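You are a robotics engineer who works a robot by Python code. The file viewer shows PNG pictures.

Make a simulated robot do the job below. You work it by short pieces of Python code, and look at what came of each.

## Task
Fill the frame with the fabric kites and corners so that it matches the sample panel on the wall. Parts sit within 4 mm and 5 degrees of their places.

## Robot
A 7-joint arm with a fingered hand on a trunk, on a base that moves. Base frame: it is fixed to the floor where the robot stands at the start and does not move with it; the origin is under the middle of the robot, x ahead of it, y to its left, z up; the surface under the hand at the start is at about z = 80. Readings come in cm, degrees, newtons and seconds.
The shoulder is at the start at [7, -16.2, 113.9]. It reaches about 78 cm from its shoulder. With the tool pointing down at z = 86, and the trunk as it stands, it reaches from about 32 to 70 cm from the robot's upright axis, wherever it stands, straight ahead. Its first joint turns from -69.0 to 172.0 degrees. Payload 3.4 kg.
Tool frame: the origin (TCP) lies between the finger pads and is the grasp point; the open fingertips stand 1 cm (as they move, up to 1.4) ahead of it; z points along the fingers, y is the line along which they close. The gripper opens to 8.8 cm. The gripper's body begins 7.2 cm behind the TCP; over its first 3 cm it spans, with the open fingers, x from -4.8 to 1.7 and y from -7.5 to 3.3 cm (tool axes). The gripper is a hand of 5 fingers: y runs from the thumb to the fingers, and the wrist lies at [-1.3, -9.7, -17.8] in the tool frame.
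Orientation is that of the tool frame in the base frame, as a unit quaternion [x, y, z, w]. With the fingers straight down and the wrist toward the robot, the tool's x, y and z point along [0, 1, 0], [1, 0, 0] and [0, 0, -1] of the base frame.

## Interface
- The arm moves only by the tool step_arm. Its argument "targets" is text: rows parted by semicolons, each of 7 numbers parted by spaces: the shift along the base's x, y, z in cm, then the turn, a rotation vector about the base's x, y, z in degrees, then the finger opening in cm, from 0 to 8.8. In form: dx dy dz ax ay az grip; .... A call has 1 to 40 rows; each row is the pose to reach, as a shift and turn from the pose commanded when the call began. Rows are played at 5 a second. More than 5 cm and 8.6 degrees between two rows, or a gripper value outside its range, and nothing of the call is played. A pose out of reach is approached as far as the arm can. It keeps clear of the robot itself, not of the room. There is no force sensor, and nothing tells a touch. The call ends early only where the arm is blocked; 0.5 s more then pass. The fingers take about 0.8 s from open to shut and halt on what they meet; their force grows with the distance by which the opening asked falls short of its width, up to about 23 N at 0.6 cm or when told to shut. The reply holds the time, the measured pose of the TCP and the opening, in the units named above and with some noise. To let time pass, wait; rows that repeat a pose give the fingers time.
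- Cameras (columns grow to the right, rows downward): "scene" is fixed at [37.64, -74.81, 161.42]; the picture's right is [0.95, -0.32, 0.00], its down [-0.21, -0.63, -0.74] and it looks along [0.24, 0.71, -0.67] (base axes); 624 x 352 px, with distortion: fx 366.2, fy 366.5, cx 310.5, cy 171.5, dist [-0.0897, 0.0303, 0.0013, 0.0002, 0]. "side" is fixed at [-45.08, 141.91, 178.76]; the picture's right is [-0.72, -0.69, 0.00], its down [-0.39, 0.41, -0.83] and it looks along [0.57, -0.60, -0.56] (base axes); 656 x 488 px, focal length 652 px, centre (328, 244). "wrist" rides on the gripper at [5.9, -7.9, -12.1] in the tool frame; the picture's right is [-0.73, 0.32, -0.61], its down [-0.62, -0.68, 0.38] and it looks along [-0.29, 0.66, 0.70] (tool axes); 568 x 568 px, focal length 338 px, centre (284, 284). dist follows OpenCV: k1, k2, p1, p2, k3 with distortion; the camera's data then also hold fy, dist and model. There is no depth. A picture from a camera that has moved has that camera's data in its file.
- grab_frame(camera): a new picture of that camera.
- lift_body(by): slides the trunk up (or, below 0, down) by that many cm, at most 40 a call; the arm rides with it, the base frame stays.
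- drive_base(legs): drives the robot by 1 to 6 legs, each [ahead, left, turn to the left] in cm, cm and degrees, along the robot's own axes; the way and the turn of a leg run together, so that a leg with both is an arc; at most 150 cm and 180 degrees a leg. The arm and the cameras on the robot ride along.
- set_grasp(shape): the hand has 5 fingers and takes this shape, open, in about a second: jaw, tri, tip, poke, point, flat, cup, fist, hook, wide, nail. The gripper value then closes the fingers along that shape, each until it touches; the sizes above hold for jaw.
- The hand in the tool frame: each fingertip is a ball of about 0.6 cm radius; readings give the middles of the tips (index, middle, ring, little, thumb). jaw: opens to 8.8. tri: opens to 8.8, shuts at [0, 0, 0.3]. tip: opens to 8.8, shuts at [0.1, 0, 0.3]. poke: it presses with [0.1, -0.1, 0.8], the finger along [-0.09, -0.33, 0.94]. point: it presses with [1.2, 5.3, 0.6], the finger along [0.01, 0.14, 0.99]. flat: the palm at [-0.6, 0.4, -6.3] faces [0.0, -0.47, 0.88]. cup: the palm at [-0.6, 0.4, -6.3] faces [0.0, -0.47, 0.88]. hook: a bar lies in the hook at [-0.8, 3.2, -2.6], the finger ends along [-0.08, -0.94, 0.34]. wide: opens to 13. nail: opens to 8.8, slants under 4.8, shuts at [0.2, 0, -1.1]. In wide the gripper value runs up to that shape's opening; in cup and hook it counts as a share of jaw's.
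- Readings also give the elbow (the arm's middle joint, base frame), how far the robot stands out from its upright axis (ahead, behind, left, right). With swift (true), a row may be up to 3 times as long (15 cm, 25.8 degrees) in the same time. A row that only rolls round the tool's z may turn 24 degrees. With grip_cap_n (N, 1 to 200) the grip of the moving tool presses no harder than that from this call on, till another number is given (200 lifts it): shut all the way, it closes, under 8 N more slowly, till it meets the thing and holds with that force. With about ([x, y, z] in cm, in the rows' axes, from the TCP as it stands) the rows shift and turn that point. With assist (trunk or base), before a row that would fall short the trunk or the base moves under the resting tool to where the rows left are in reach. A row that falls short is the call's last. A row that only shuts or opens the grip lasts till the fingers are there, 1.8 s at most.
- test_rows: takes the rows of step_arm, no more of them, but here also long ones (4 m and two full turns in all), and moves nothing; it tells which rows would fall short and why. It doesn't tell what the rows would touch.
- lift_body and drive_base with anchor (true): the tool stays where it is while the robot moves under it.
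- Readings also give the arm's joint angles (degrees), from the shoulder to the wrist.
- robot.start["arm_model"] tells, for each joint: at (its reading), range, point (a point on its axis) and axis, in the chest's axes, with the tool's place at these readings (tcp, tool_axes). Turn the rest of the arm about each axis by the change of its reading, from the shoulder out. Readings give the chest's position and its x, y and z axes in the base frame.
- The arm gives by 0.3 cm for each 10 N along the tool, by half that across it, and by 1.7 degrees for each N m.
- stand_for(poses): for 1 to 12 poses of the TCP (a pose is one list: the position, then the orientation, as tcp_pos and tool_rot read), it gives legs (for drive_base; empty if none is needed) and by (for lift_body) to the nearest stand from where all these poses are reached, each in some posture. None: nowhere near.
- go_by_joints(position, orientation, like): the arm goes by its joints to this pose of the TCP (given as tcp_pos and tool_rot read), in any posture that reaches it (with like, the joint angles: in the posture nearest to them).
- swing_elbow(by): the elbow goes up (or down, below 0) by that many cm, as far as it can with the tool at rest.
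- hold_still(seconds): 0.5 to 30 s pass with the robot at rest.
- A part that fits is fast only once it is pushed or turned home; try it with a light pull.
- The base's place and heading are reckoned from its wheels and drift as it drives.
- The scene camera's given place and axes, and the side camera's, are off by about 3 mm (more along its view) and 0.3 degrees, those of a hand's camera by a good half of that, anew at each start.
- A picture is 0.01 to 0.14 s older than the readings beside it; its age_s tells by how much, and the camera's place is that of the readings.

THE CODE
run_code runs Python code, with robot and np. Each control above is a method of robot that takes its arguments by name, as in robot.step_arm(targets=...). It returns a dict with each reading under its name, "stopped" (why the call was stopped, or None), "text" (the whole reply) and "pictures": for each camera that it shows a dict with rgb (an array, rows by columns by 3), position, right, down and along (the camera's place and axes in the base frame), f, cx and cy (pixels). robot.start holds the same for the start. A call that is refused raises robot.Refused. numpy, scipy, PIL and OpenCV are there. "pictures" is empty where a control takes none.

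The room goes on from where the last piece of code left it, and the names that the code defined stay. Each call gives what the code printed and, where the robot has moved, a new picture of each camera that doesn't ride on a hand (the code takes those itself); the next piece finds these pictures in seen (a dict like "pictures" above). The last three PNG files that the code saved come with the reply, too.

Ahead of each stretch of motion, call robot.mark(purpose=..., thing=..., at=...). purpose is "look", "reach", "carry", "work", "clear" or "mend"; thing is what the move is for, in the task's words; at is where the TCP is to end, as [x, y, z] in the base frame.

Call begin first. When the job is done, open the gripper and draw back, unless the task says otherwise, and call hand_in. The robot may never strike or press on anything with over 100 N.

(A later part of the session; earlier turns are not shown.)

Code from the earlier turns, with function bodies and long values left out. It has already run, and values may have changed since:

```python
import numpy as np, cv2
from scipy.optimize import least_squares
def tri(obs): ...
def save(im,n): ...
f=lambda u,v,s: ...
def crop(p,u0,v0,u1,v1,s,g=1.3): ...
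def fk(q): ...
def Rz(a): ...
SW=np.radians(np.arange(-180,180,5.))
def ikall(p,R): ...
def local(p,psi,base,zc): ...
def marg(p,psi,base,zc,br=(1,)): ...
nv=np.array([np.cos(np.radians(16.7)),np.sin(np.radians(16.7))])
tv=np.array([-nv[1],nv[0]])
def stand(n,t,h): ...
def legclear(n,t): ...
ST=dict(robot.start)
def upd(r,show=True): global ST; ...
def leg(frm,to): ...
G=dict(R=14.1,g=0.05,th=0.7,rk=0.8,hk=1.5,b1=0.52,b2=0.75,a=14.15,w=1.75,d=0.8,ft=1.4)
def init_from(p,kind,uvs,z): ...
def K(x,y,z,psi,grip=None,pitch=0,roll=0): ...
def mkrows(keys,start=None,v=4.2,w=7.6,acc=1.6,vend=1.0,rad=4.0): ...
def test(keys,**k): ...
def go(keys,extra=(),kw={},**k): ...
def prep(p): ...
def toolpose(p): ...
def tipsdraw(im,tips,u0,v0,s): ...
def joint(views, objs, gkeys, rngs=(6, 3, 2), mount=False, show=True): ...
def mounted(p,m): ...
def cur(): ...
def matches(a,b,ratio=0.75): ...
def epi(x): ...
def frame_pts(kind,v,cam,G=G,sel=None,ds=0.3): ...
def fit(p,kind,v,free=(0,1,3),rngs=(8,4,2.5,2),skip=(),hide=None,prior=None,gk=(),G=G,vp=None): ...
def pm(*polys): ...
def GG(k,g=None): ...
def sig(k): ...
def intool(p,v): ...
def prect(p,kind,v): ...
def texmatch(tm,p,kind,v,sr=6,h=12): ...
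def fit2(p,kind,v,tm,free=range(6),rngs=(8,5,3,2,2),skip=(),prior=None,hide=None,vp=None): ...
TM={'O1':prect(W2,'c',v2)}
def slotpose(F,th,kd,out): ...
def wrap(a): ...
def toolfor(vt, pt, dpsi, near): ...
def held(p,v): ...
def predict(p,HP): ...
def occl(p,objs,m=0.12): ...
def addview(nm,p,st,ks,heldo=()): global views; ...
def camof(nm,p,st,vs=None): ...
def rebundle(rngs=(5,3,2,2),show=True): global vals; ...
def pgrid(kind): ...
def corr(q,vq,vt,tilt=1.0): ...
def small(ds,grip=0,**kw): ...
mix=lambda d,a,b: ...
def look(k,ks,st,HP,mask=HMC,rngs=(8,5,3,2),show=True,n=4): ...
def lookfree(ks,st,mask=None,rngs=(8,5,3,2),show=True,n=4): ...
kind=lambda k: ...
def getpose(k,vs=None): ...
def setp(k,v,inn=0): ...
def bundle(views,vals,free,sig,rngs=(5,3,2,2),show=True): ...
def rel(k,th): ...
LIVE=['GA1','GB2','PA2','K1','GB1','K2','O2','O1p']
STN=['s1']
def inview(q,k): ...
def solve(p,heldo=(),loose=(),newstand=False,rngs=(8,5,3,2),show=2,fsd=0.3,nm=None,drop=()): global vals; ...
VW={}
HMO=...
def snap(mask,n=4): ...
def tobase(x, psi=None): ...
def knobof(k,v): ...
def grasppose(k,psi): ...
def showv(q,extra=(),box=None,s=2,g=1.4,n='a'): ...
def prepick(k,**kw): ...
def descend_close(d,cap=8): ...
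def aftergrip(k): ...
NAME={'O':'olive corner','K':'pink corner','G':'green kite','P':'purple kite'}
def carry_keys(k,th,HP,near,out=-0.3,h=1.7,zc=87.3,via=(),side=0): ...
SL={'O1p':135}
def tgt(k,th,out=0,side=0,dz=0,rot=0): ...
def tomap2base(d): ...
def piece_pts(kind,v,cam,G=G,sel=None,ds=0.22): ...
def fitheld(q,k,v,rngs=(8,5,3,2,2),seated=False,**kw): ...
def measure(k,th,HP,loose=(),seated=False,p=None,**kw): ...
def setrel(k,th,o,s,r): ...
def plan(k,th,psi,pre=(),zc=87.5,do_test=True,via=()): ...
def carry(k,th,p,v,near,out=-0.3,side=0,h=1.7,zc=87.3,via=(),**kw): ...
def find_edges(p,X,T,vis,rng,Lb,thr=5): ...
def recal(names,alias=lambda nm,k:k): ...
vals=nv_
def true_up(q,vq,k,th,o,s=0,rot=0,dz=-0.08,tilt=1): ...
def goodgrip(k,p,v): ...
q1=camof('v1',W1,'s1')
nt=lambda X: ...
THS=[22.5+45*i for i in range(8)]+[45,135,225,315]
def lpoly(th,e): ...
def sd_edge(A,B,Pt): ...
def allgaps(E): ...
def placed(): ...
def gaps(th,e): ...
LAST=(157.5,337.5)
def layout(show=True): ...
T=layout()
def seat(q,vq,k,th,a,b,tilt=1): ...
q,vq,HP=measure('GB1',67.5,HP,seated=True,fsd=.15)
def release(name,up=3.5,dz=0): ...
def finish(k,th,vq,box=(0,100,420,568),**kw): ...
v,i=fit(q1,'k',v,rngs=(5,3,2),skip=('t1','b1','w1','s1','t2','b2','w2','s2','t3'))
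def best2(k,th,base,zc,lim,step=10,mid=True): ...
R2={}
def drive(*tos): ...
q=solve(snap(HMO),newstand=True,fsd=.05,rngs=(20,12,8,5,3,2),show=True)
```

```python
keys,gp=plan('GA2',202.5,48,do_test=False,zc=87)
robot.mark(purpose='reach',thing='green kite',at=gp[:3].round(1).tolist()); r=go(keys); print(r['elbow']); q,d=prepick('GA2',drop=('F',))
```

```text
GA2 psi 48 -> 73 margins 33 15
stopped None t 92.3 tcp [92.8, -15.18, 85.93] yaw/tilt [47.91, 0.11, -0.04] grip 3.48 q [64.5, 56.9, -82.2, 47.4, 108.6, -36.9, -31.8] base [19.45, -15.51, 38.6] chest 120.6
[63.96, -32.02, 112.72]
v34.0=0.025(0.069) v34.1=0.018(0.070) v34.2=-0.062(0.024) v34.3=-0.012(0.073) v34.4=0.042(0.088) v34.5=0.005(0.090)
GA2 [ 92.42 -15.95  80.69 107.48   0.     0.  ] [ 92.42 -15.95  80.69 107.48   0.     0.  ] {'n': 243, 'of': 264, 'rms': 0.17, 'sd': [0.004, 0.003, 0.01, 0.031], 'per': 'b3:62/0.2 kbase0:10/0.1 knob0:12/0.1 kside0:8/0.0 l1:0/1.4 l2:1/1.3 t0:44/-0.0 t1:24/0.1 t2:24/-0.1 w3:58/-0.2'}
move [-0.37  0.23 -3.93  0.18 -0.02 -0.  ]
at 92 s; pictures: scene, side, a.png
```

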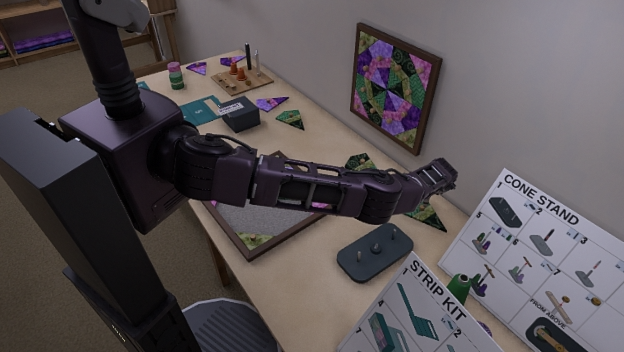

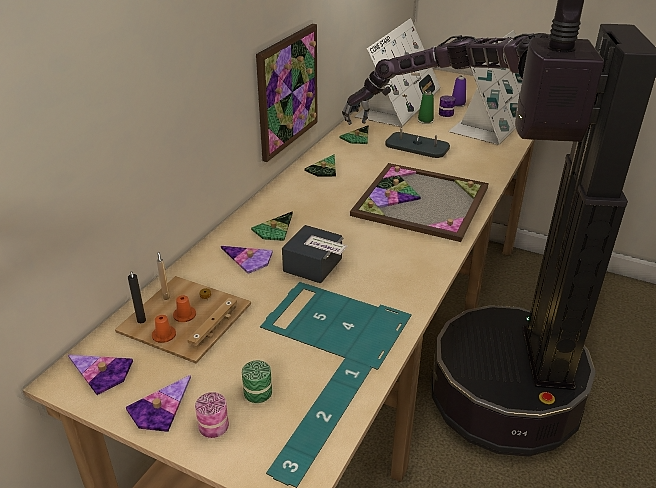

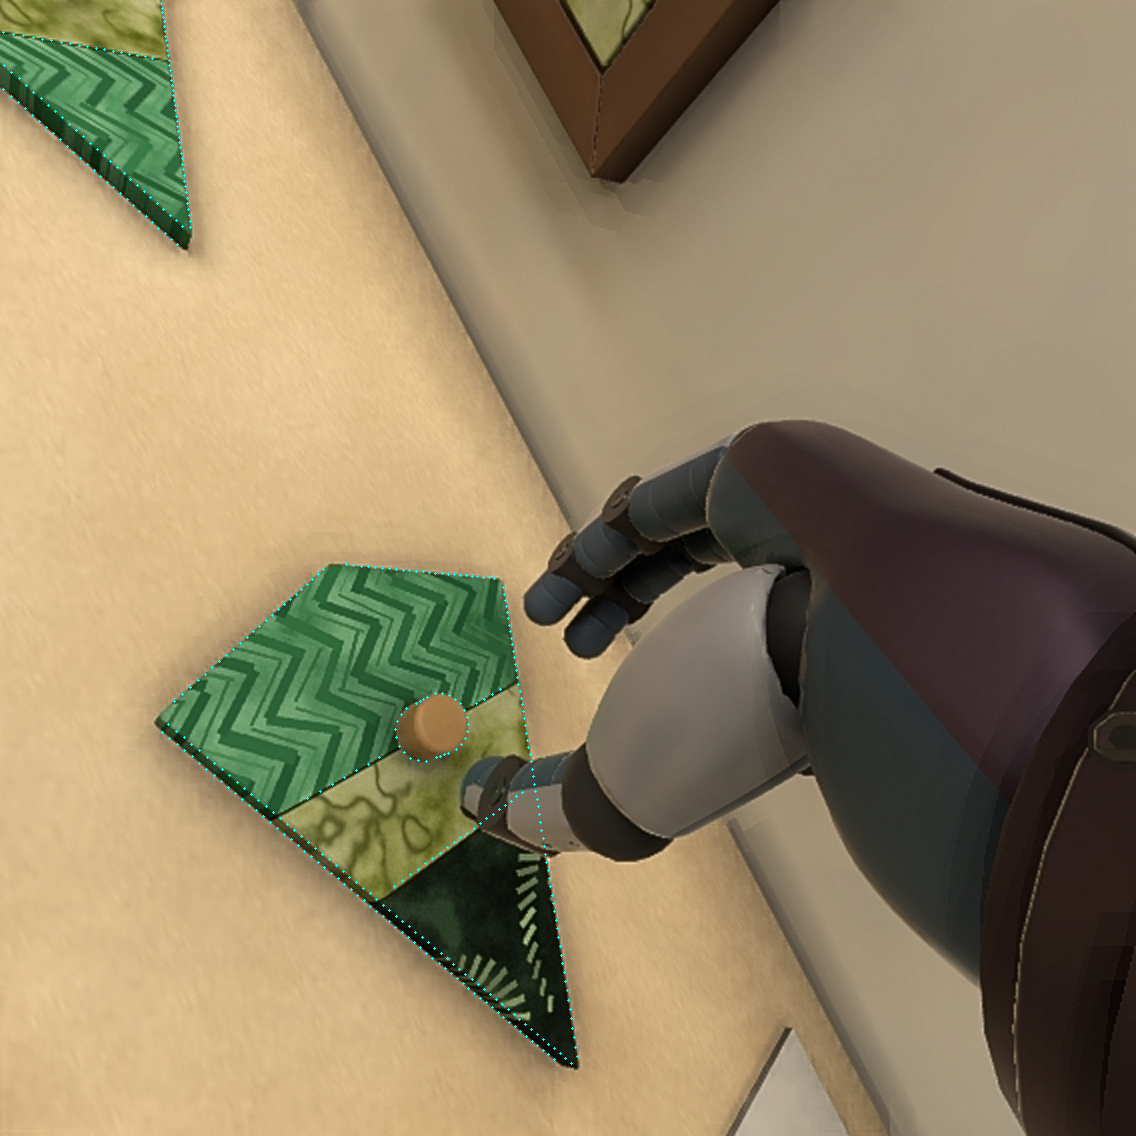

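```python
def nt3(n,t,z): return np.r_[n*nv+t*tv,z]
CARD=np.array([nt3(52.7-12*u,-61.2-w,107.7-27*u) for u in np.linspace(0,1,15) for w in np.arange(0,30,1.5)]+[nt3(87.8-12*u,-57.3-w,107.3-27*u) for u in np.linspace(0,1,15) for w in np.arange(0,30,1.5)])
def armpts(qj,b,zc):
    t,R,P_,A_=fk(np.array(qj,float)); X=np.array([P_[1],P_[3],P_[5]])@Rz(b[2]).T+[b[0],b[1],zc]; return X
def cardclear(X):
    Y=np.vstack([X[i]+np.linspace(0,1,12)[:,None]*(X[i+1]-X[i]) for i in(0,1)]); return np.linalg.norm(Y[:,None]-CARD,axis=2).min()
b=ST['robot x, y, heading']; zc=ST['chest position'][2]
X=armpts([60.1,70.3,-89.3,115.9,27.4,-65.4,95.6],b,zc); print('after drive',X[1].round(1),cardclear(X).round(1))
def sweep(keys):
    c=cur(); rows=mkrows(keys)
    for rw in rows[1::2]:
        p_=c[:3]+rw[:3]; ps=c[3]+rw[5]; pl,R=local(p_,ps,b,zc); o=ikall(pl,R)
        if o is None: continue
        Q,m,el=o; out=[]
        for ez in(112,115,118,122):
            cand=[i for i in range(len(SW)) if SW[i]<0]; i=min(cand,key=lambda i:abs(el[i,2]+zc-ez)); X=armpts(Q[0,i],b,zc); out.append((round(X[1][2]),round(cardclear(X),1)))
        print(p_.round(0),round(ps),out)
sweep([K(92.4,-15,87.6,48),K(43,10.6,87.3,73),K(43,10.6,84.6,73)])
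```

```text
after drive [ 61.4 -38.7 114.1] 10.5
[ 90. -14.  88.] 49 [(112, np.float64(11.2)), (115, np.float64(12.5)), (118, np.float64(14.7)), (122, np.float64(16.3))]
[ 83. -10.  88.] 53 [(112, np.float64(9.9)), (115, np.float64(11.0)), (117, np.float64(12.8)), (122, np.float64(17.3))]
[76. -6. 87.] 56 [(112, np.float64(9.7)), (115, np.float64(11.0)), (118, np.float64(13.4)), (122, np.float64(17.7))]
[69. -3. 87.] 60 [(111, np.float64(10.0)), (115, np.float64(11.5)), (118, np.float64(14.4)), (121, np.float64(17.8))]
[61.  1. 87.] 64 [(113, np.float64(12.6)), (114, np.float64(13.8)), (118, np.float64(17.1)), (123, np.float64(22.9))]
[54.  5. 87.] 67 [(112, np.float64(18.1)), (116, np.float64(21.1)), (118, np.float64(22.9)), (122, np.float64(28.7))]
[47.  8. 87.] 71 [(112, np.float64(26.4)), (116, np.float64(29.3)), (117, np.float64(30.8)), (122, np.float64(35.1))]
[43. 11. 86.] 73 [(111, np.float64(31.1)), (115, np.float64(33.5)), (118, np.float64(35.8)), (122, np.float64(38.7))]
at 92 s; pictures: none, as the robot has not moved
```

```python
d=tomap2base(d); r=descend_close(d); p,v=aftergrip('GA2')
T=layout()
if goodgrip('GA2',p,v):
    via=[K(76,-1,87.5,56)]
    keys,tt=carry_keys('GA2',202.5,held(p,v),73,via=via); rr=test(keys)
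    if 'every row' in rr['text']:
        HP=carry('GA2',202.5,p,v,73,via=via,out=-.3,side=.1); q,vq,HP=measure('GA2',202.5,HP,fsd=.1,newstand=True,rngs=(12,8,5,3,2))
```

```text
stopped None t 95.3 tcp [92.3, -14.99, 81.83] yaw/tilt [47.91, -0.39, 0.27] grip 0.89 q [58.5, 52.9, -78.3, 41.6, 112.1, -34.1, -38.3] base [19.45, -15.51, 38.6] chest 120.6
[[0.79, 0.73, 0.25], [-0.81, 0.85, 0.28], [-2.11, -0.59, -5.04], [-3.0, -0.73, -5.45], [-0.01, -1.26, 0.19]]
[ 92.4  -15.48  80.62 107.84  -0.25   0.07] {'n': 209, 'of': 219, 'tex': (117, 0.08), 'sd': [0.003, 0.001, 0.004, 0.027, 0.037, 0.074], 'per': 'b3:62/0.2 kbase0:4/-0.0 knob0:8/0.2 kside0:4/0.2 l1:0/1.6 l2:6/-0.1 t0:24/0.1 t1:21/0.2 t2:24/-0.2 w3:56/-0.4'} knob in tool [-0.01 -0.    1.23] (array([-0.3829972 , -0.22064696,  1.23004426]), np.float64(59.967157016072235))
targets {22.5: [0.145, 0.216, 0.074], 157.5: [0.001, 0.092, 0.158], 202.5: [0.149, 0.134, 0.145], 247.5: [0.124, 0.023, 0.116], 292.5: [0.062, -0.05, 0.082], 337.5: [-0.076, 0.098, 0.057]}
157.5 [(112.5, 0.17), (112.5, 0.16), ('rim', 0.18), ('rim', 0.2), (202.5, 0.18), (202.5, 0.17), (135.0, 0.3), (135.0, 0.25)]
337.5 [(292.5, 0.22), (292.5, 0.21), ('rim', 0.25), ('rim', 0.26), (22.5, 0.21), (22.5, 0.22), (315.0, 0.24), (315.0, 0.26)]
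grip ok True
18 rows: every row is in reach
fingertips at the last pose, as now bent (base frame): [[42.2, 11.7, 84.4], [43.8, 11.4, 84.4], [44.5, 9.7, 89.7], [45.4, 9.3, 90.2], [42.4, 9.6, 84.5]]
[42.66 10.67 82.78 73.12]
stopped None t 99.4 tcp [42.65, 10.7, 84.61] yaw/tilt [73.32, 0.1, -0.13] grip 0.83 q [65.8, 21.2, -108.4, 125.4, 18.7, -75.4, 82.5] base [19.45, -15.51, 38.6] chest 120.49
[[0.79, 0.6, 0.28], [-0.8, 0.79, 0.39], [-2.1, -0.51, -5.4], [-3.05, -0.63, -5.85], [-0.01, -1.26, 0.19]]
v35 F fo0:9/0.2 fo1:48/0.2 fw0:20/0.1 fw1:27/-0.5
F.x=49.409(0.086) F.y=3.490(0.083) F.a=20.355(0.114) v35.0=0.000(0.100) v35.1=-0.000(0.100) v35.2=-0.104(0.027) v35.3=-0.025(0.048) v35.4=0.109(0.057) v35.5=-0.000(0.100) s2.x=0.176(0.132) s2.y=-0.168(0.141) s2.a=-0.264(0.153)
held [ 43.05   9.91  83.43 132.64   0.78   1.89] {'n': 198, 'of': 213, 'tex': (117, 0.1), 'sd': [0.003, 0.002, 0.004, 0.028, 0.038, 0.073], 'per': 'b3:59/-0.0 kbase0:4/-0.1 knob0:9/0.3 kside0:4/0.2 l1:0/1.6 l2:5/-0.1 t0:24/0.1 t1:22/-0.1 t2:24/-0.6 w3:47/-0.3'}
in hand [-0.38 -0.22  1.27] 59.5  OFF slot (out,side,above rim,rot): [-0.448  0.296  1.883] -0.21 tilt [0.78 1.89]
{'PA2p': [0.176, 0.098, 0.164], 'K2p': [0.135, 0.041, 0.707], 'GB1p': [0.125, 0.214, 0.18]}
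at 99 s; pictures: scene, side, a.png
```

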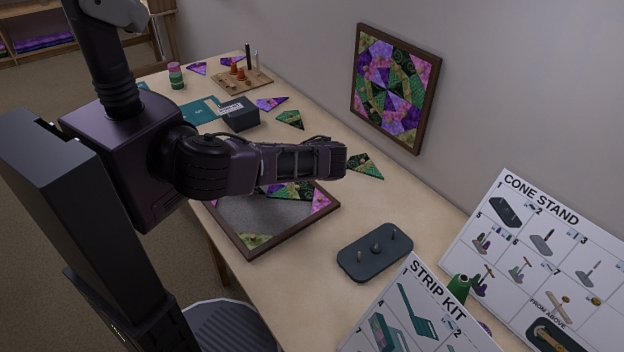

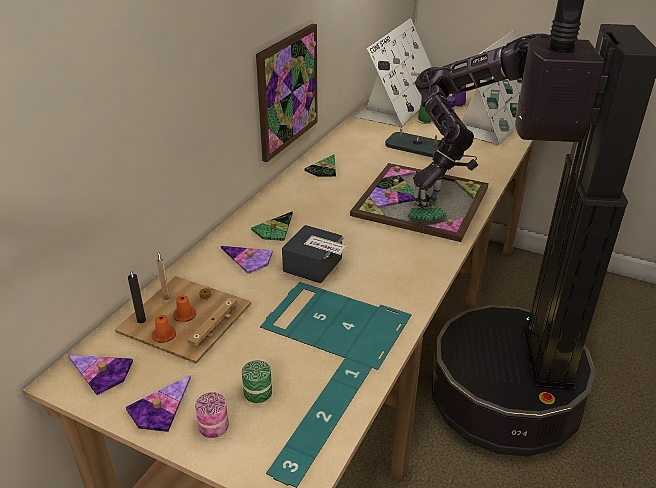

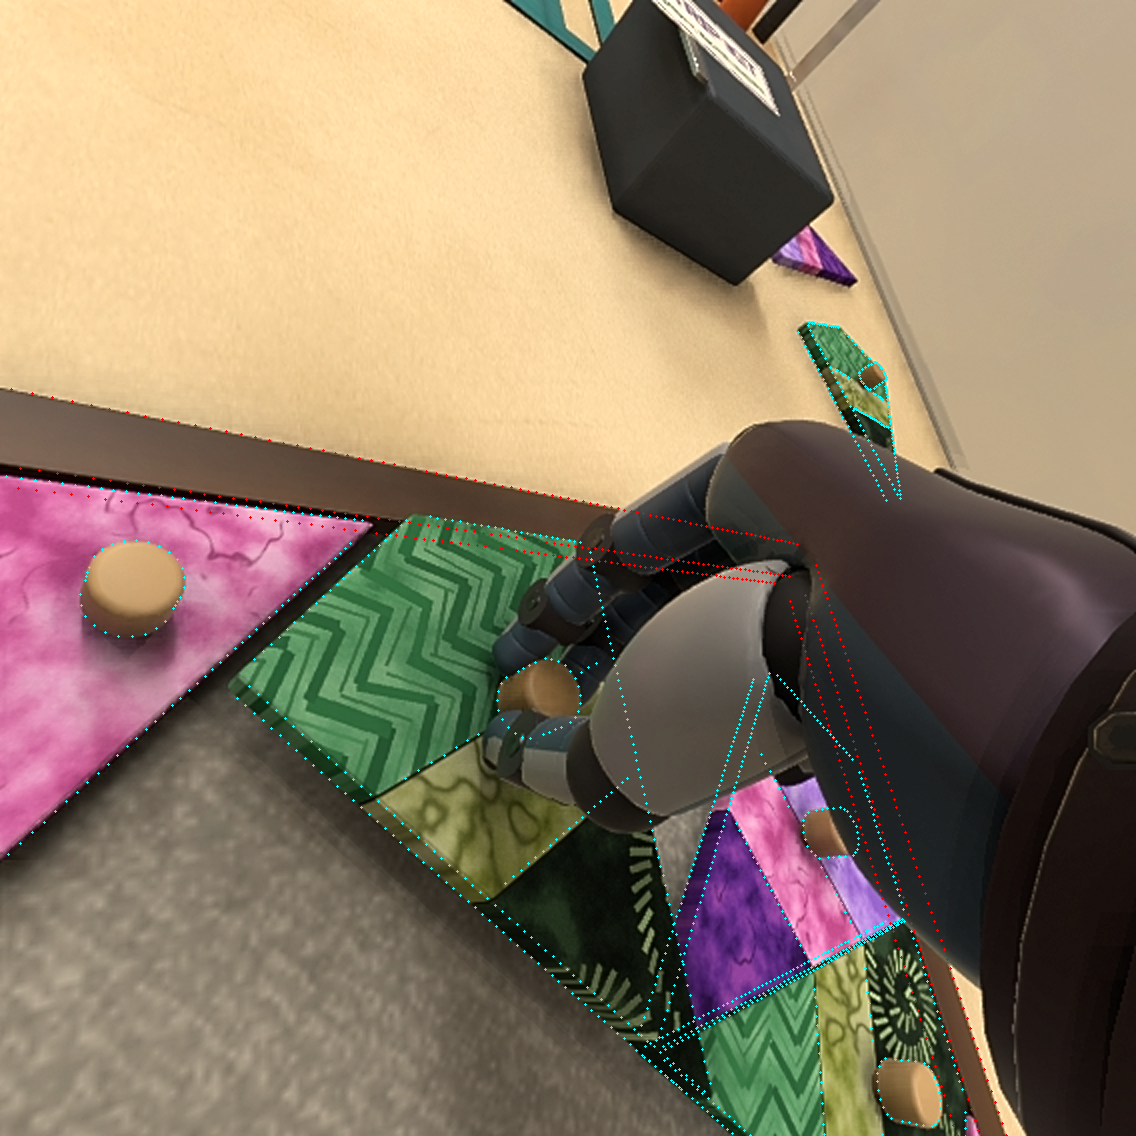

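```python
T=layout(); print(gaps(202.5,T[202.5]),gaps(202.5,[-.2,.15,0]))
r=seat(q,vq,'GA2',202.5,(-.2,.15),(.13,.1,.1)); q,vq,HP=measure('GA2',202.5,HP,seated=True,fsd=.15); print(gaps(202.5,[.13,.1,.1]))
```

```text
targets {22.5: [0.125, 0.251, -0.01], 157.5: [0.009, 0.1, 0.15], 202.5: [0.106, 0.147, 0.162], 247.5: [0.101, 0.062, 0.133], 292.5: [0.047, -0.001, 0.09], 337.5: [-0.067, 0.135, 0.029]}
157.5 [(112.5, 0.16), (112.5, 0.15), ('rim', 0.17), ('rim', 0.19), (202.5, 0.17), (202.5, 0.17), (135.0, 0.29), (135.0, 0.25)]
337.5 [(292.5, 0.21), (292.5, 0.19), ('rim', 0.23), ('rim', 0.24), (22.5, 0.21), (22.5, 0.21), (315.0, 0.25), (315.0, 0.27)]
{'rim': [0.17, 0.19], 225.0: [0.13, 0.07]} {'rim': [0.47, 0.47], 225.0: [0.41, 0.34]}
[-0.08  0.24 -1.63  1.86 -0.85  0.33] [-0.27  0.51 -1.94  1.86 -0.85  0.33]
stopped None t 101.1 tcp [42.24, 11.25, 82.7] yaw/tilt [73.32, -1.69, -0.45] grip 0.91 q [62.7, 20.4, -109.5, 122.1, 13.6, -73.9, 82.8] base [19.45, -15.51, 38.6] chest 120.49
v36 F fo1:44/0.3 fw1:25/-0.4
F.x=49.398(0.073) F.y=3.513(0.069) F.a=20.307(0.095) v36.0=-0.006(0.072) v36.1=-0.002(0.076) v36.2=-0.089(0.024) v36.3=0.066(0.050) v36.4=0.078(0.062) v36.5=0.019(0.076)
held [ 42.92  10.53  81.53 130.47  -0.17  -0.01] {'n': 136, 'of': 150, 'tex': (116, 0.11), 'sd': [0.003, 0.002, 0.004, 0.03, 0.038, 0.076], 'per': 'kbase0:4/-0.1 knob0:8/0.3 kside0:4/-0.0 l1:0/1.6 l2:5/-0.1 t0:24/0.0 t1:20/-0.2 t2:22/-0.6 w3:49/-0.4'}
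in hand [-0.4  -0.26  1.24] 57.3  OFF slot (out,side,above rim,rot): [ 0.077 -0.017 -0.023] -2.34 tilt [-0.17 -0.01]
{'PA2p': [0.187, 0.1, 0.25], 'K2p': [0.153, 0.029, 0.822], 'GB1p': [0.114, 0.226, 0.226]}
{'rim': [0.14, 0.15], 225.0: [0.15, 0.08]}
at 101 s; pictures: scene, side, a.png
```

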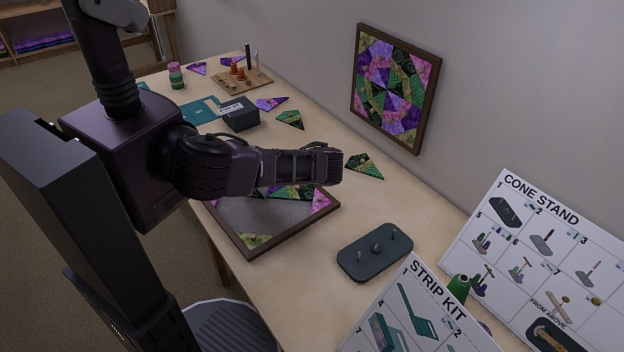

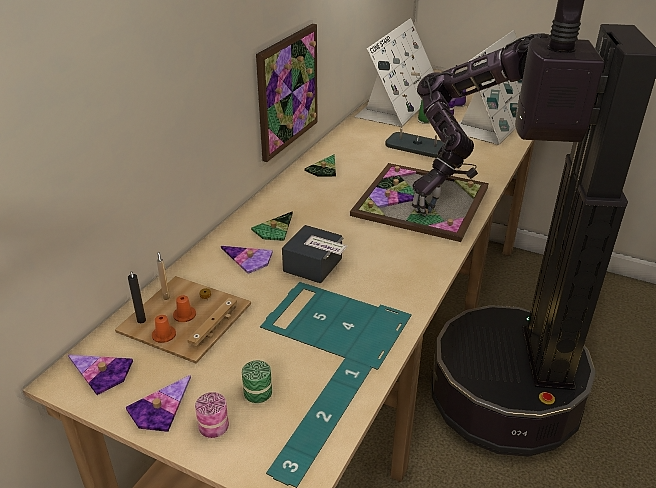

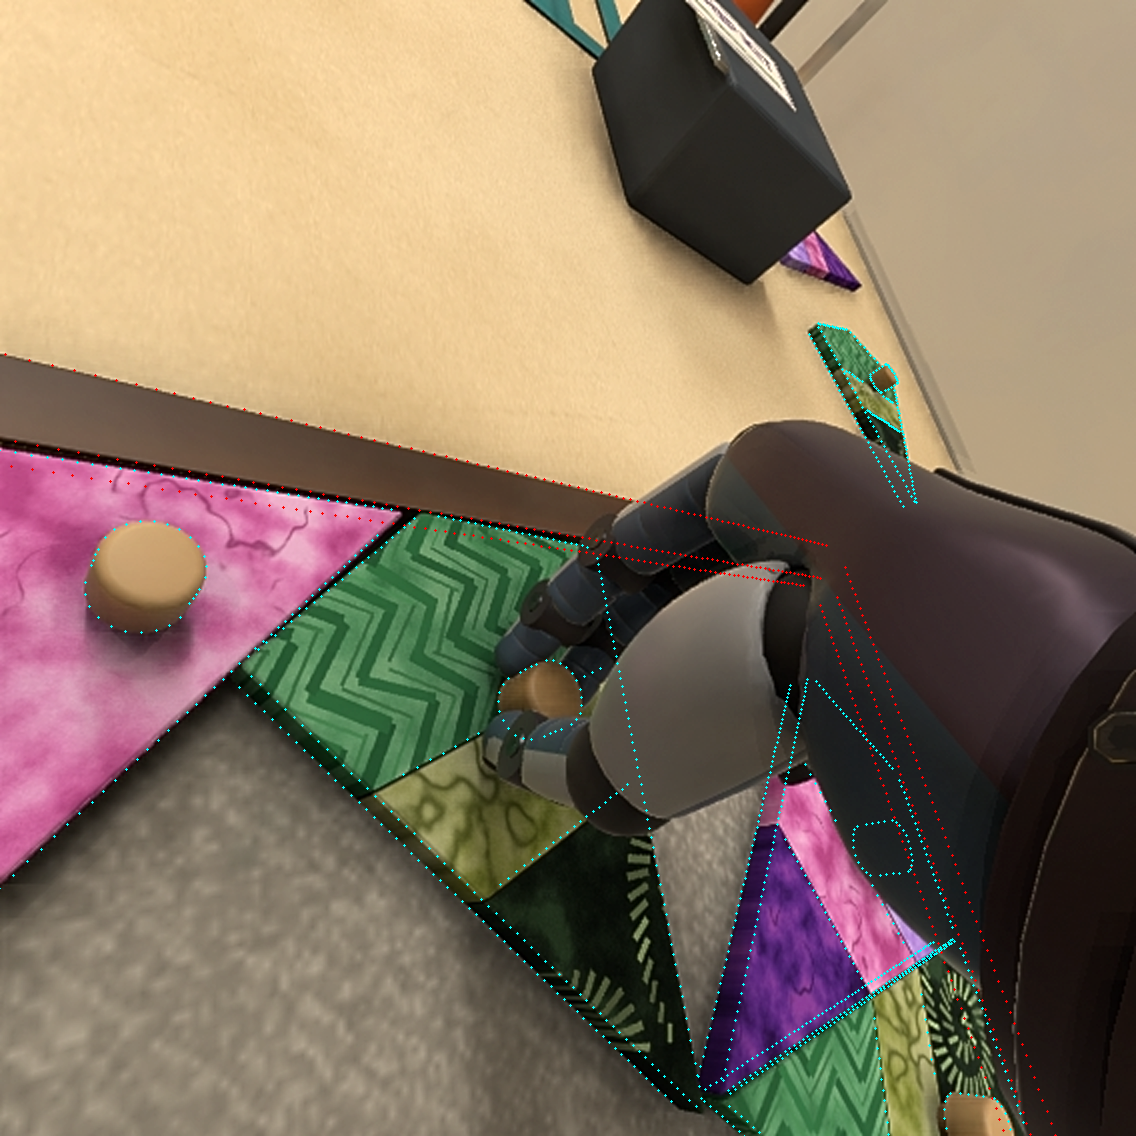

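```python
r=true_up(q,vq,'GA2',202.5,.13,.1,.1,dz=-.07); q,vq,HP=measure('GA2',202.5,HP,seated=True,fsd=.15)
```

```text
[-0.14 -0.05 -0.05 -0.13 -0.1   2.44]
stopped None t 102.3 tcp [42.19, 11.17, 82.84] yaw/tilt [75.98, -1.89, -0.35] grip 0.91 q [63.3, 21.0, -110.0, 122.2, 13.7, -71.5, 81.0] base [19.45, -15.51, 38.6] chest 120.5
v37 F ff0:8/-0.3 fo1:44/0.2 fw1:25/-0.5
F.x=49.394(0.074) F.y=3.472(0.070) F.a=20.275(0.100) v37.0=-0.047(0.073) v37.1=0.023(0.077) v37.2=-0.019(0.028) v37.3=-0.010(0.052) v37.4=0.093(0.063) v37.5=0.049(0.076)
held [ 42.79  10.49  81.52 132.82  -0.2   -0.05] {'n': 135, 'of': 150, 'tex': (116, 0.11), 'sd': [0.003, 0.003, 0.004, 0.03, 0.038, 0.076], 'per': 'kbase0:4/-0.1 knob0:8/0.3 kside0:4/-0.0 l1:0/1.6 l2:5/-0.1 t0:24/0.0 t1:20/-0.2 t2:21/-0.8 w3:49/-0.3'}
in hand [-0.39 -0.26  1.23] 57.06  OFF slot (out,side,above rim,rot): [ 0.157  0.086 -0.032] 0.04 tilt [-0.2  -0.05]
{'PA2p': [0.192, 0.118, 0.263], 'K2p': [0.156, 0.025, 0.816]}
at 102 s; pictures: scene, side, a.png
```

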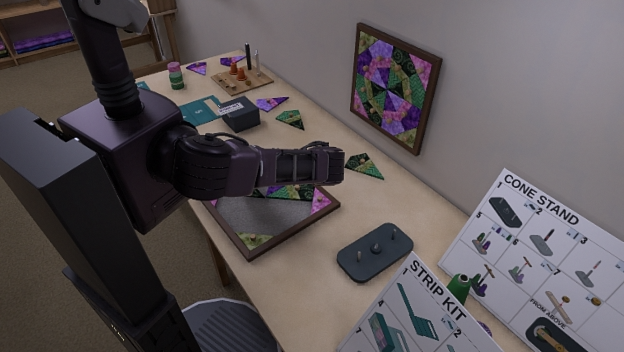

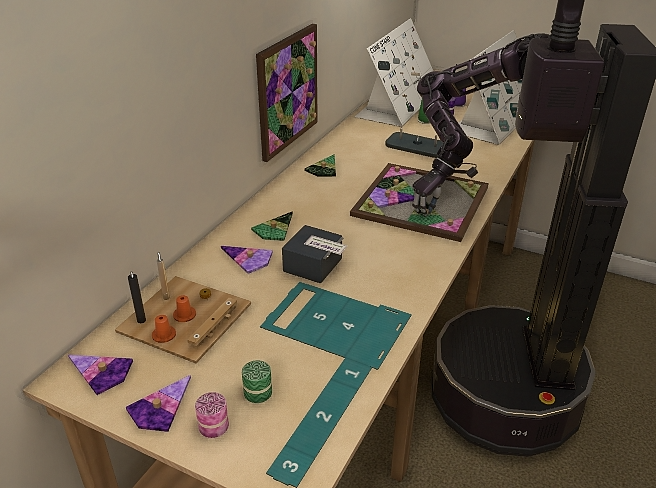

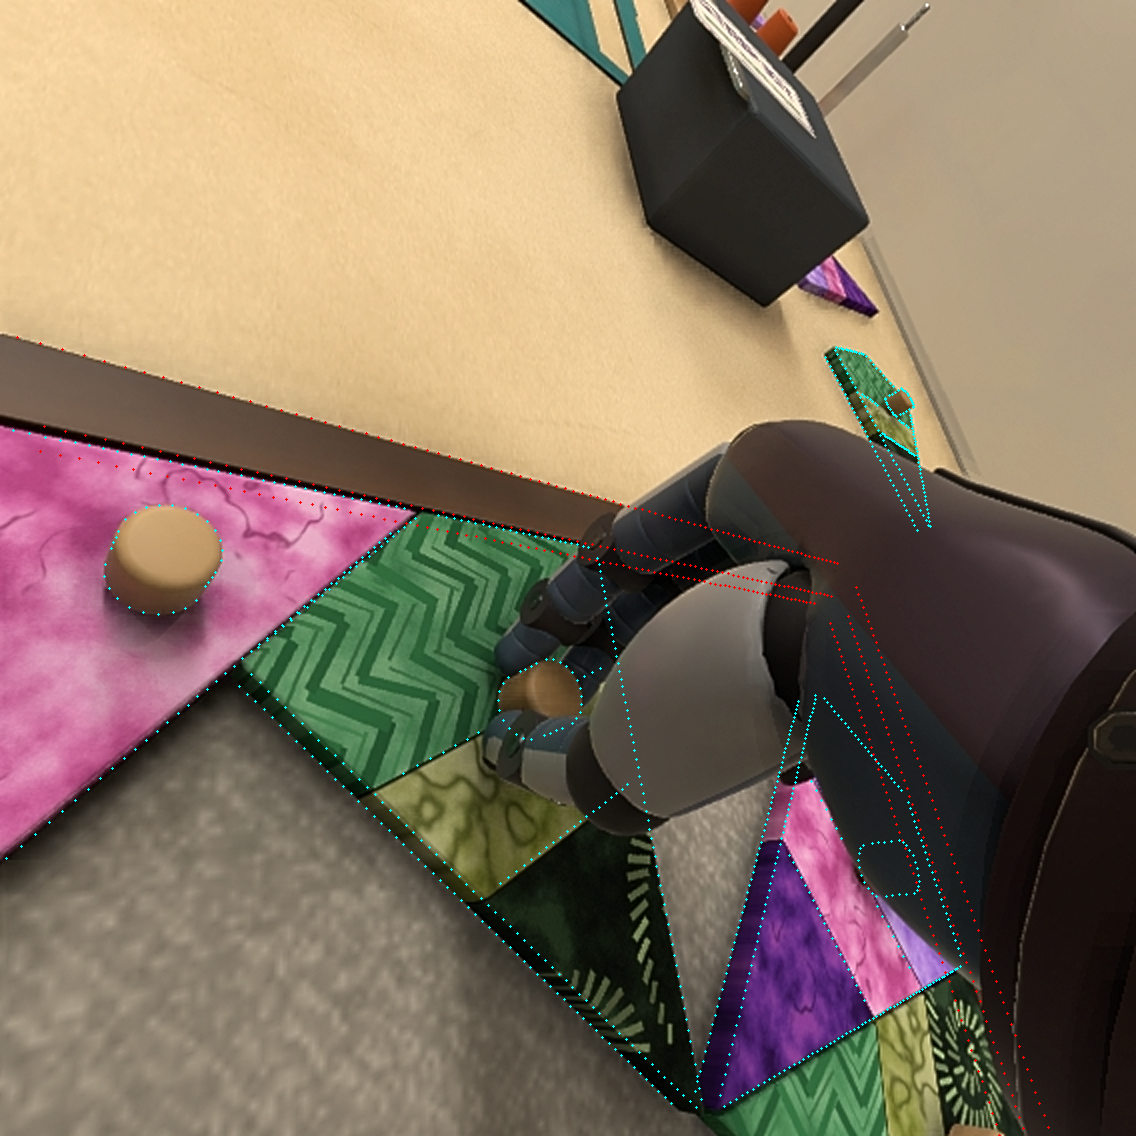

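```python
q=finish('GA2',202.5,vq)
cv=lambda nm:camof(nm,VW[nm][0],VW[nm][1],VW[nm][3])
X,e=tri([(cv('v23'),f(757,204,2)),(cv('v34'),f(594,176,2)),(cv('v14'),f(1001,356,2))]); print('panel corner',X.round(1),nt(X),e)
X,e=tri([(cv('v23'),f(789,48,2)),(cv('v14'),f(1049,265,2))]); print('panel knob',X.round(1),nt(X),e, 'kite knob',nt(knobof('GB2',getpose('GB2'))))
for ps in(35,45,55): keys,gp=plan('GB2',247.5,ps)
```

```text
stopped None t 104.4 tcp [42.22, 11.03, 86.09] yaw/tilt [76.11, -1.66, -0.37] grip 3.41 q [67.0, 21.2, -107.8, 127.1, 18.5, -75.1, 80.9] base [19.45, -15.51, 38.6] chest 120.55
v38 F fo0:21/0.3 fo1:44/0.5 fw0:31/0.1 fw1:43/-0.2
F.x=49.419(0.082) F.y=3.453(0.075) F.a=20.341(0.100) v38.0=-0.004(0.080) v38.1=0.056(0.084) v38.2=-0.145(0.021) v38.3=0.027(0.050) v38.4=0.007(0.047) v38.5=0.029(0.081)
before [0.157 0.086 0.043] {'PA2p': [0.211, 0.135, 0.227], 'K2p': [0.125, 0.01, 0.733], 'GB1p': [0.093, 0.257, 0.27], 'GA2p': [0.176, 0.058, -0.018]}
free fit [ 42.84  10.48  81.45 132.84  -0.1   -0.09] [ 42.81  10.49  81.46 132.82   0.     0.  ]
panel corner [97.2 -0.9 88.8] [ 92.9 -28.8] [array([-0. ,  0.3]), array([ 0.9, -1. ]), array([-0.4,  0.3])]
panel knob [95.1  2.9 93.3] [ 91.9 -24.5] [array([-0.3, -0.7]), array([0.1, 0.4])] kite knob [ 83.2 -15.2]
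GB2 psi 35 -> 99 margins 46 10
14 rows: every row is in reach
fingertips at the last pose, as now bent (base frame): [[38.2, 6.4, 82.5], [39.7, 6.6, 82.5], [41.5, 4.0, 87.5], [42.5, 4.0, 88.0], [39.8, 1.9, 82.6]]
GB2 psi 45 -> 109 margins 46 12
14 rows: every row is in reach
fingertips at the last pose, as now bent (base frame): [[37.8, 6.1, 82.5], [39.3, 6.6, 82.5], [41.5, 4.4, 87.5], [42.5, 4.6, 88.0], [40.2, 2.0, 82.6]]
GB2 psi 55 -> 119 margins 41 15
14 rows: every row is in reach
fingertips at the last pose, as now bent (base frame): [[37.5, 5.8, 82.5], [38.8, 6.6, 82.5], [41.5, 4.7, 87.5], [42.4, 5.1, 88.0], [40.5, 2.1, 82.6]]
at 104 s; pictures: scene, side, a.png
```

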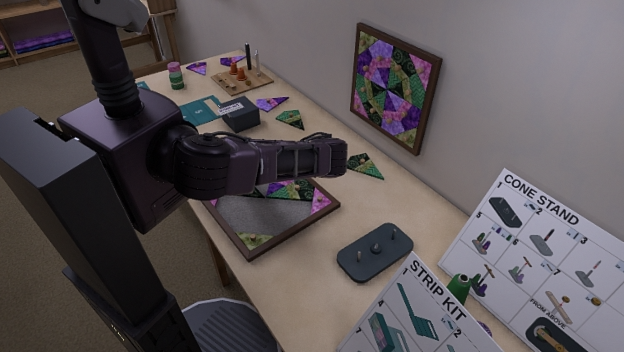

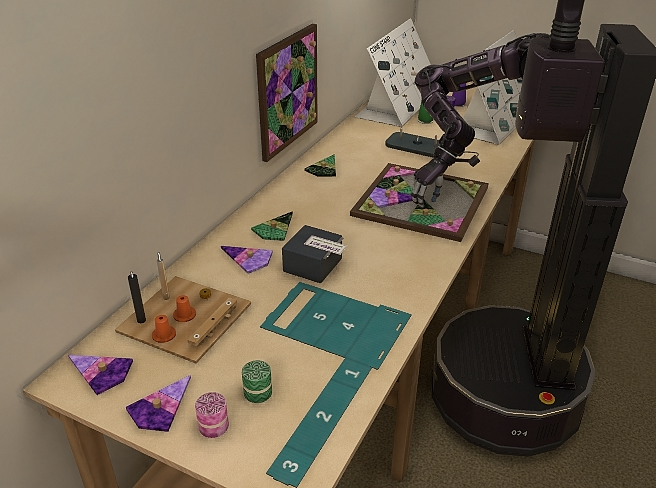

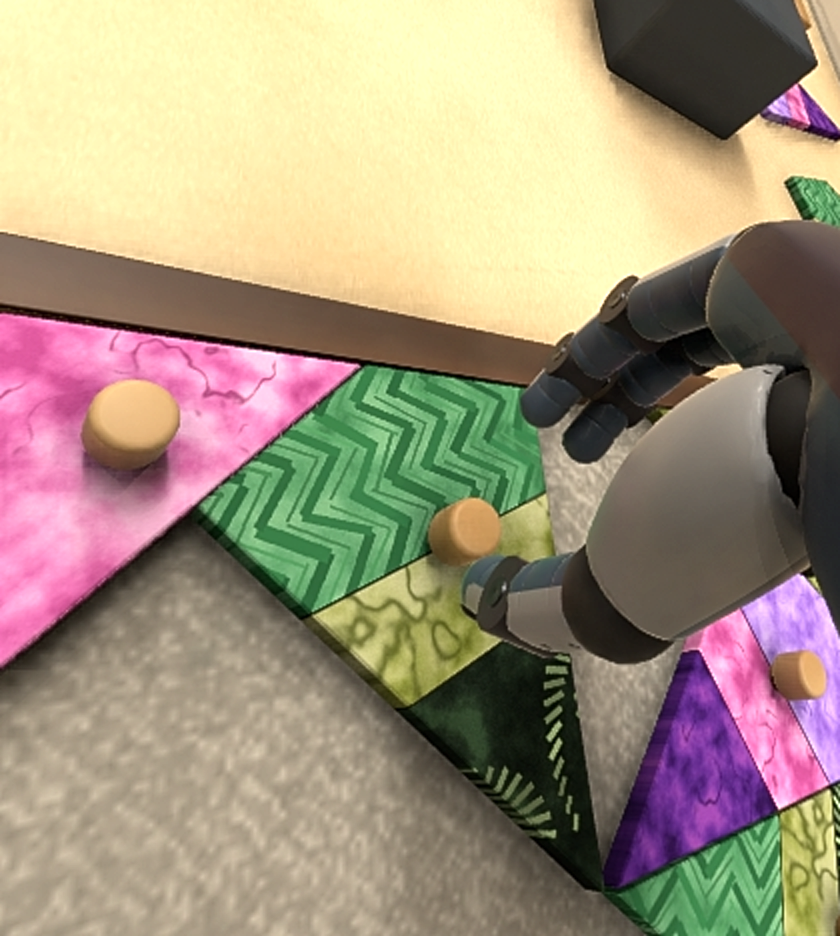

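```python
keys,gp=plan('GB2',247.5,53,do_test=False,zc=87)
robot.mark(purpose='reach',thing='green kite',at=gp[:3].round(1).tolist()); r=go(keys); print(r['elbow']); q,d=prepick('GB2',drop=('F',))
```

```text
GB2 psi 53 -> 117 margins 42 14
stopped None t 107.8 tcp [84.12, 9.78, 85.79] yaw/tilt [53.02, 0.07, -0.15] grip 3.57 q [78.8, 31.3, -107.6, 53.4, 86.2, -29.2, 15.0] base [19.45, -15.51, 38.6] chest 120.51
[64.86, -17.92, 113.95]
v39.0=-0.001(0.100) v39.1=0.000(0.100) v39.2=-0.050(0.026) v39.3=0.014(0.085) v39.4=0.046(0.093) v39.5=0.000(0.100)
GB2 [ 84.39   8.96  80.69 113.32   0.     0.  ] [ 84.39   8.96  80.69 113.31   0.     0.  ] {'n': 243, 'of': 259, 'rms': 0.23, 'sd': [0.005, 0.003, 0.011, 0.031], 'per': 'b3:62/0.2 kbase0:10/-0.0 knob0:12/0.1 kside0:8/0.3 l1:0/1.2 l2:4/1.2 t0:37/-0.0 t1:24/0.1 t2:24/-0.1 w3:62/-0.2'}
move [ 0.02  0.08 -3.81  0.26  0.23 -0.  ]
at 108 s; pictures: scene, side, a.png
```

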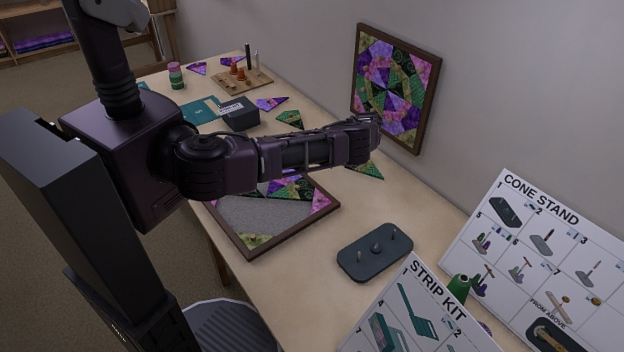

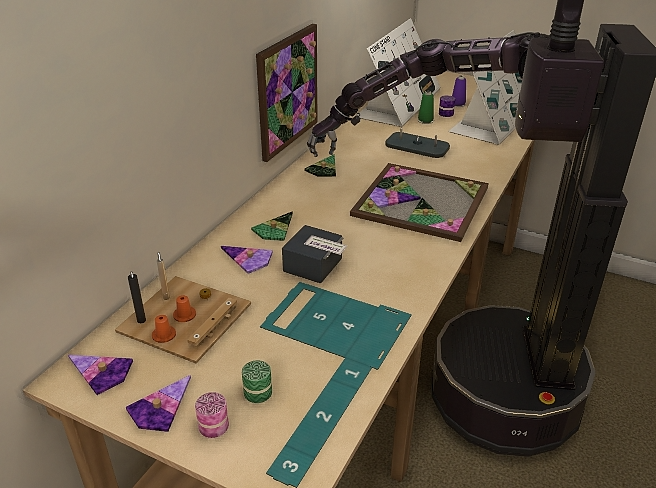

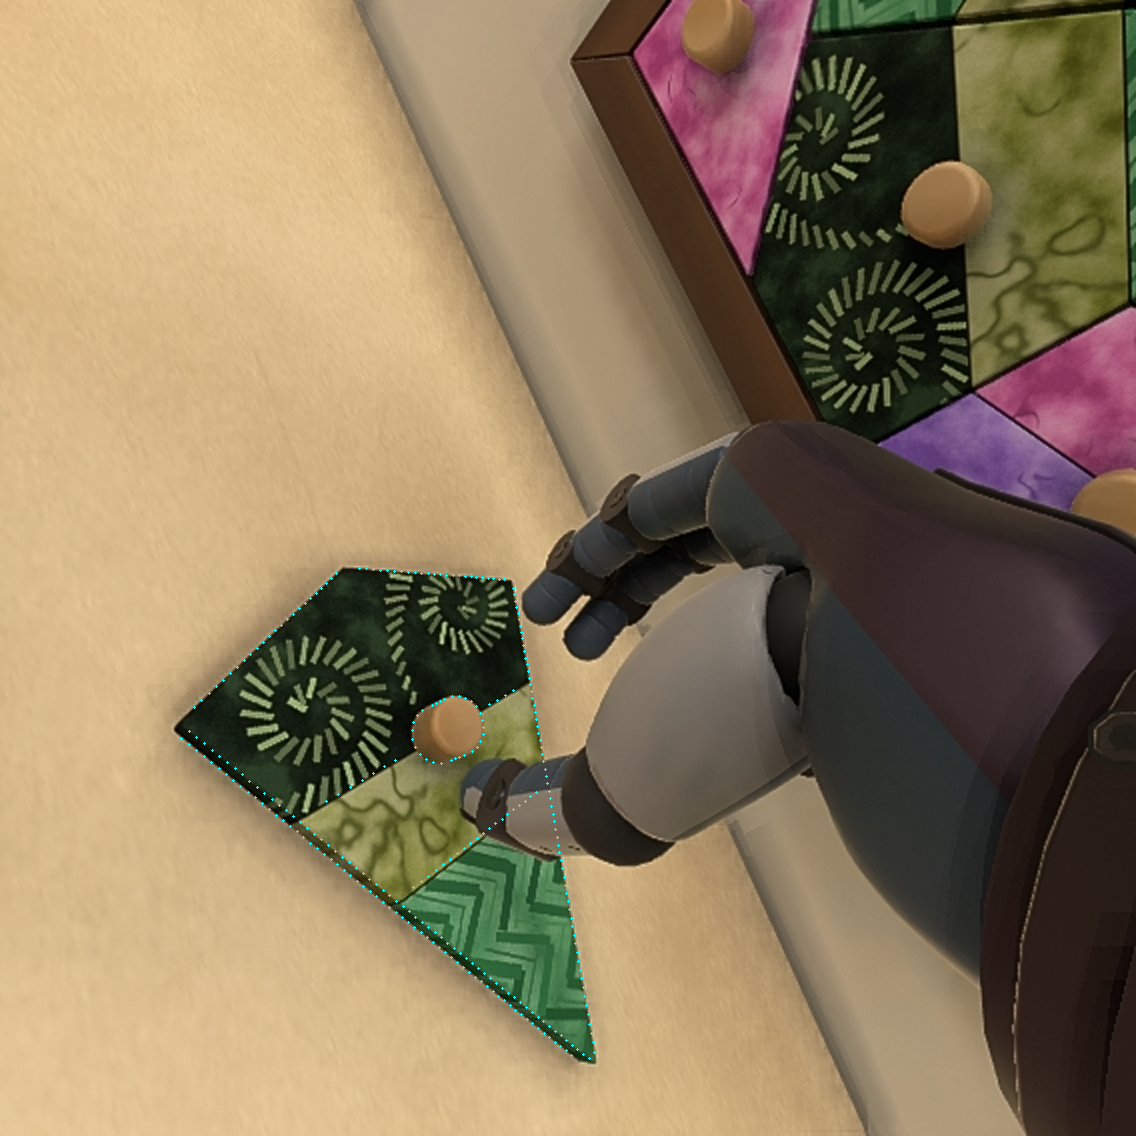

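```python
d=tomap2base(d); r=descend_close(d); p,v=aftergrip('GB2')
if goodgrip('GB2',p,v):
    keys,tt=carry_keys('GB2',247.5,held(p,v),117,out=-.2,side=.4); rr=test(keys)
    if 'every row' in rr['text']:
        HP=carry('GB2',247.5,p,v,117,out=-.2,side=.4); q,vq,HP=measure('GB2',247.5,HP,fsd=.1); T=layout()
```

```text
stopped None t 111.1 tcp [84.19, 9.99, 82.15] yaw/tilt [53.02, 0.07, -0.15] grip 0.82 q [72.9, 27.5, -104.3, 44.7, 89.6, -26.7, 7.5] base [19.45, -15.51, 38.6] chest 120.5
[[0.66, 0.92, 0.32], [-0.83, 0.51, 0.34], [-2.11, -0.57, -5.26], [-2.95, -0.61, -5.7], [-0.04, -1.34, 0.16]]
[ 84.19   9.63  80.67 113.74   0.09   0.16] {'n': 213, 'of': 229, 'tex': (121, 0.07), 'sd': [0.003, 0.002, 0.004, 0.025, 0.038, 0.065], 'per': 'b3:62/0.2 kbase0:5/-0.2 knob0:10/0.3 kside0:4/0.7 l1:0/1.3 l2:0/1.6 t0:22/0.0 t1:24/0.2 t2:24/-0.1 w3:62/-0.4'} knob in tool [ 0.31 -0.04  1.37] (array([-0.0649924 , -0.2550623 ,  1.36856002]), np.float64(60.832407567134624))
grip ok True
15 rows: every row is in reach
fingertips at the last pose, as now bent (base frame): [[38.6, 4.4, 84.5], [40.2, 4.7, 84.4], [41.8, 4.3, 89.9], [42.6, 4.7, 90.4], [40.4, 2.8, 84.5]]
[ 39.81   3.77  82.92 117.27]
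stopped None t 114.5 tcp [39.65, 3.84, 84.68] yaw/tilt [117.54, -0.33, 0.39] grip 0.71 q [69.2, 34.5, -113.7, 131.8, 30.6, -45.0, 37.7] base [19.45, -15.51, 38.6] chest 120.66
[[0.69, 0.9, 0.44], [-0.64, 0.54, 0.32], [-2.12, -0.31, -5.48], [-3.12, -0.54, -5.95], [-0.05, -1.33, 0.13]]
v40 F ff0:3/1.9 fo1:18/0.3 fo2:53/0.0 fw0:11/0.2 fw1:11/-0.1
F.x=49.399(0.072) F.y=3.496(0.073) F.a=20.326(0.090) v40.0=0.020(0.072) v40.1=-0.043(0.073) v40.2=0.054(0.030) v40.3=-0.045(0.077) v40.4=0.053(0.052) v40.5=-0.005(0.084)
held [ 39.99   3.29  83.35 177.23  -0.32   1.97] {'n': 188, 'of': 220, 'tex': (123, 0.06), 'sd': [0.001, 0.003, 0.004, 0.025, 0.039, 0.062], 'per': 'b3:61/-0.1 kbase0:6/-0.1 knob0:10/0.2 kside0:4/0.6 l1:0/1.3 l2:0/1.6 t0:22/-0.2 t1:24/0.3 t2:24/-0.4 w3:37/-0.1'}
in hand [ 0.02 -0.26  1.42] 60.05  OFF slot (out,side,above rim,rot): [-0.08   0.562  1.798] -0.6 tilt [-0.32  1.97]
{'PA2p': [0.212, 0.129, 0.269], 'K2p': [0.192, 0.025, 0.493], 'GA2p': [0.18, 0.069, -0.084]}
targets {22.5: [0.105, 0.227, -0.093], 157.5: [0.034, 0.085, 0.108], 247.5: [0.121, -0.036, -0.047], 292.5: [0.07, -0.1, -0.05], 337.5: [-0.093, 0.071, -0.064]}
157.5 [(112.5, 0.16), (112.5, 0.12), ('rim', 0.16), ('rim', 0.17), (202.5, 0.18), (202.5, 0.13), (135.0, 0.27), (135.0, 0.22)]
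337.5 [(292.5, 0.23), (292.5, 0.23), ('rim', 0.28), ('rim', 0.28), (22.5, 0.23), (22.5, 0.23), (315.0, 0.26), (315.0, 0.26)]
at 115 s; pictures: scene, side, a.png
```

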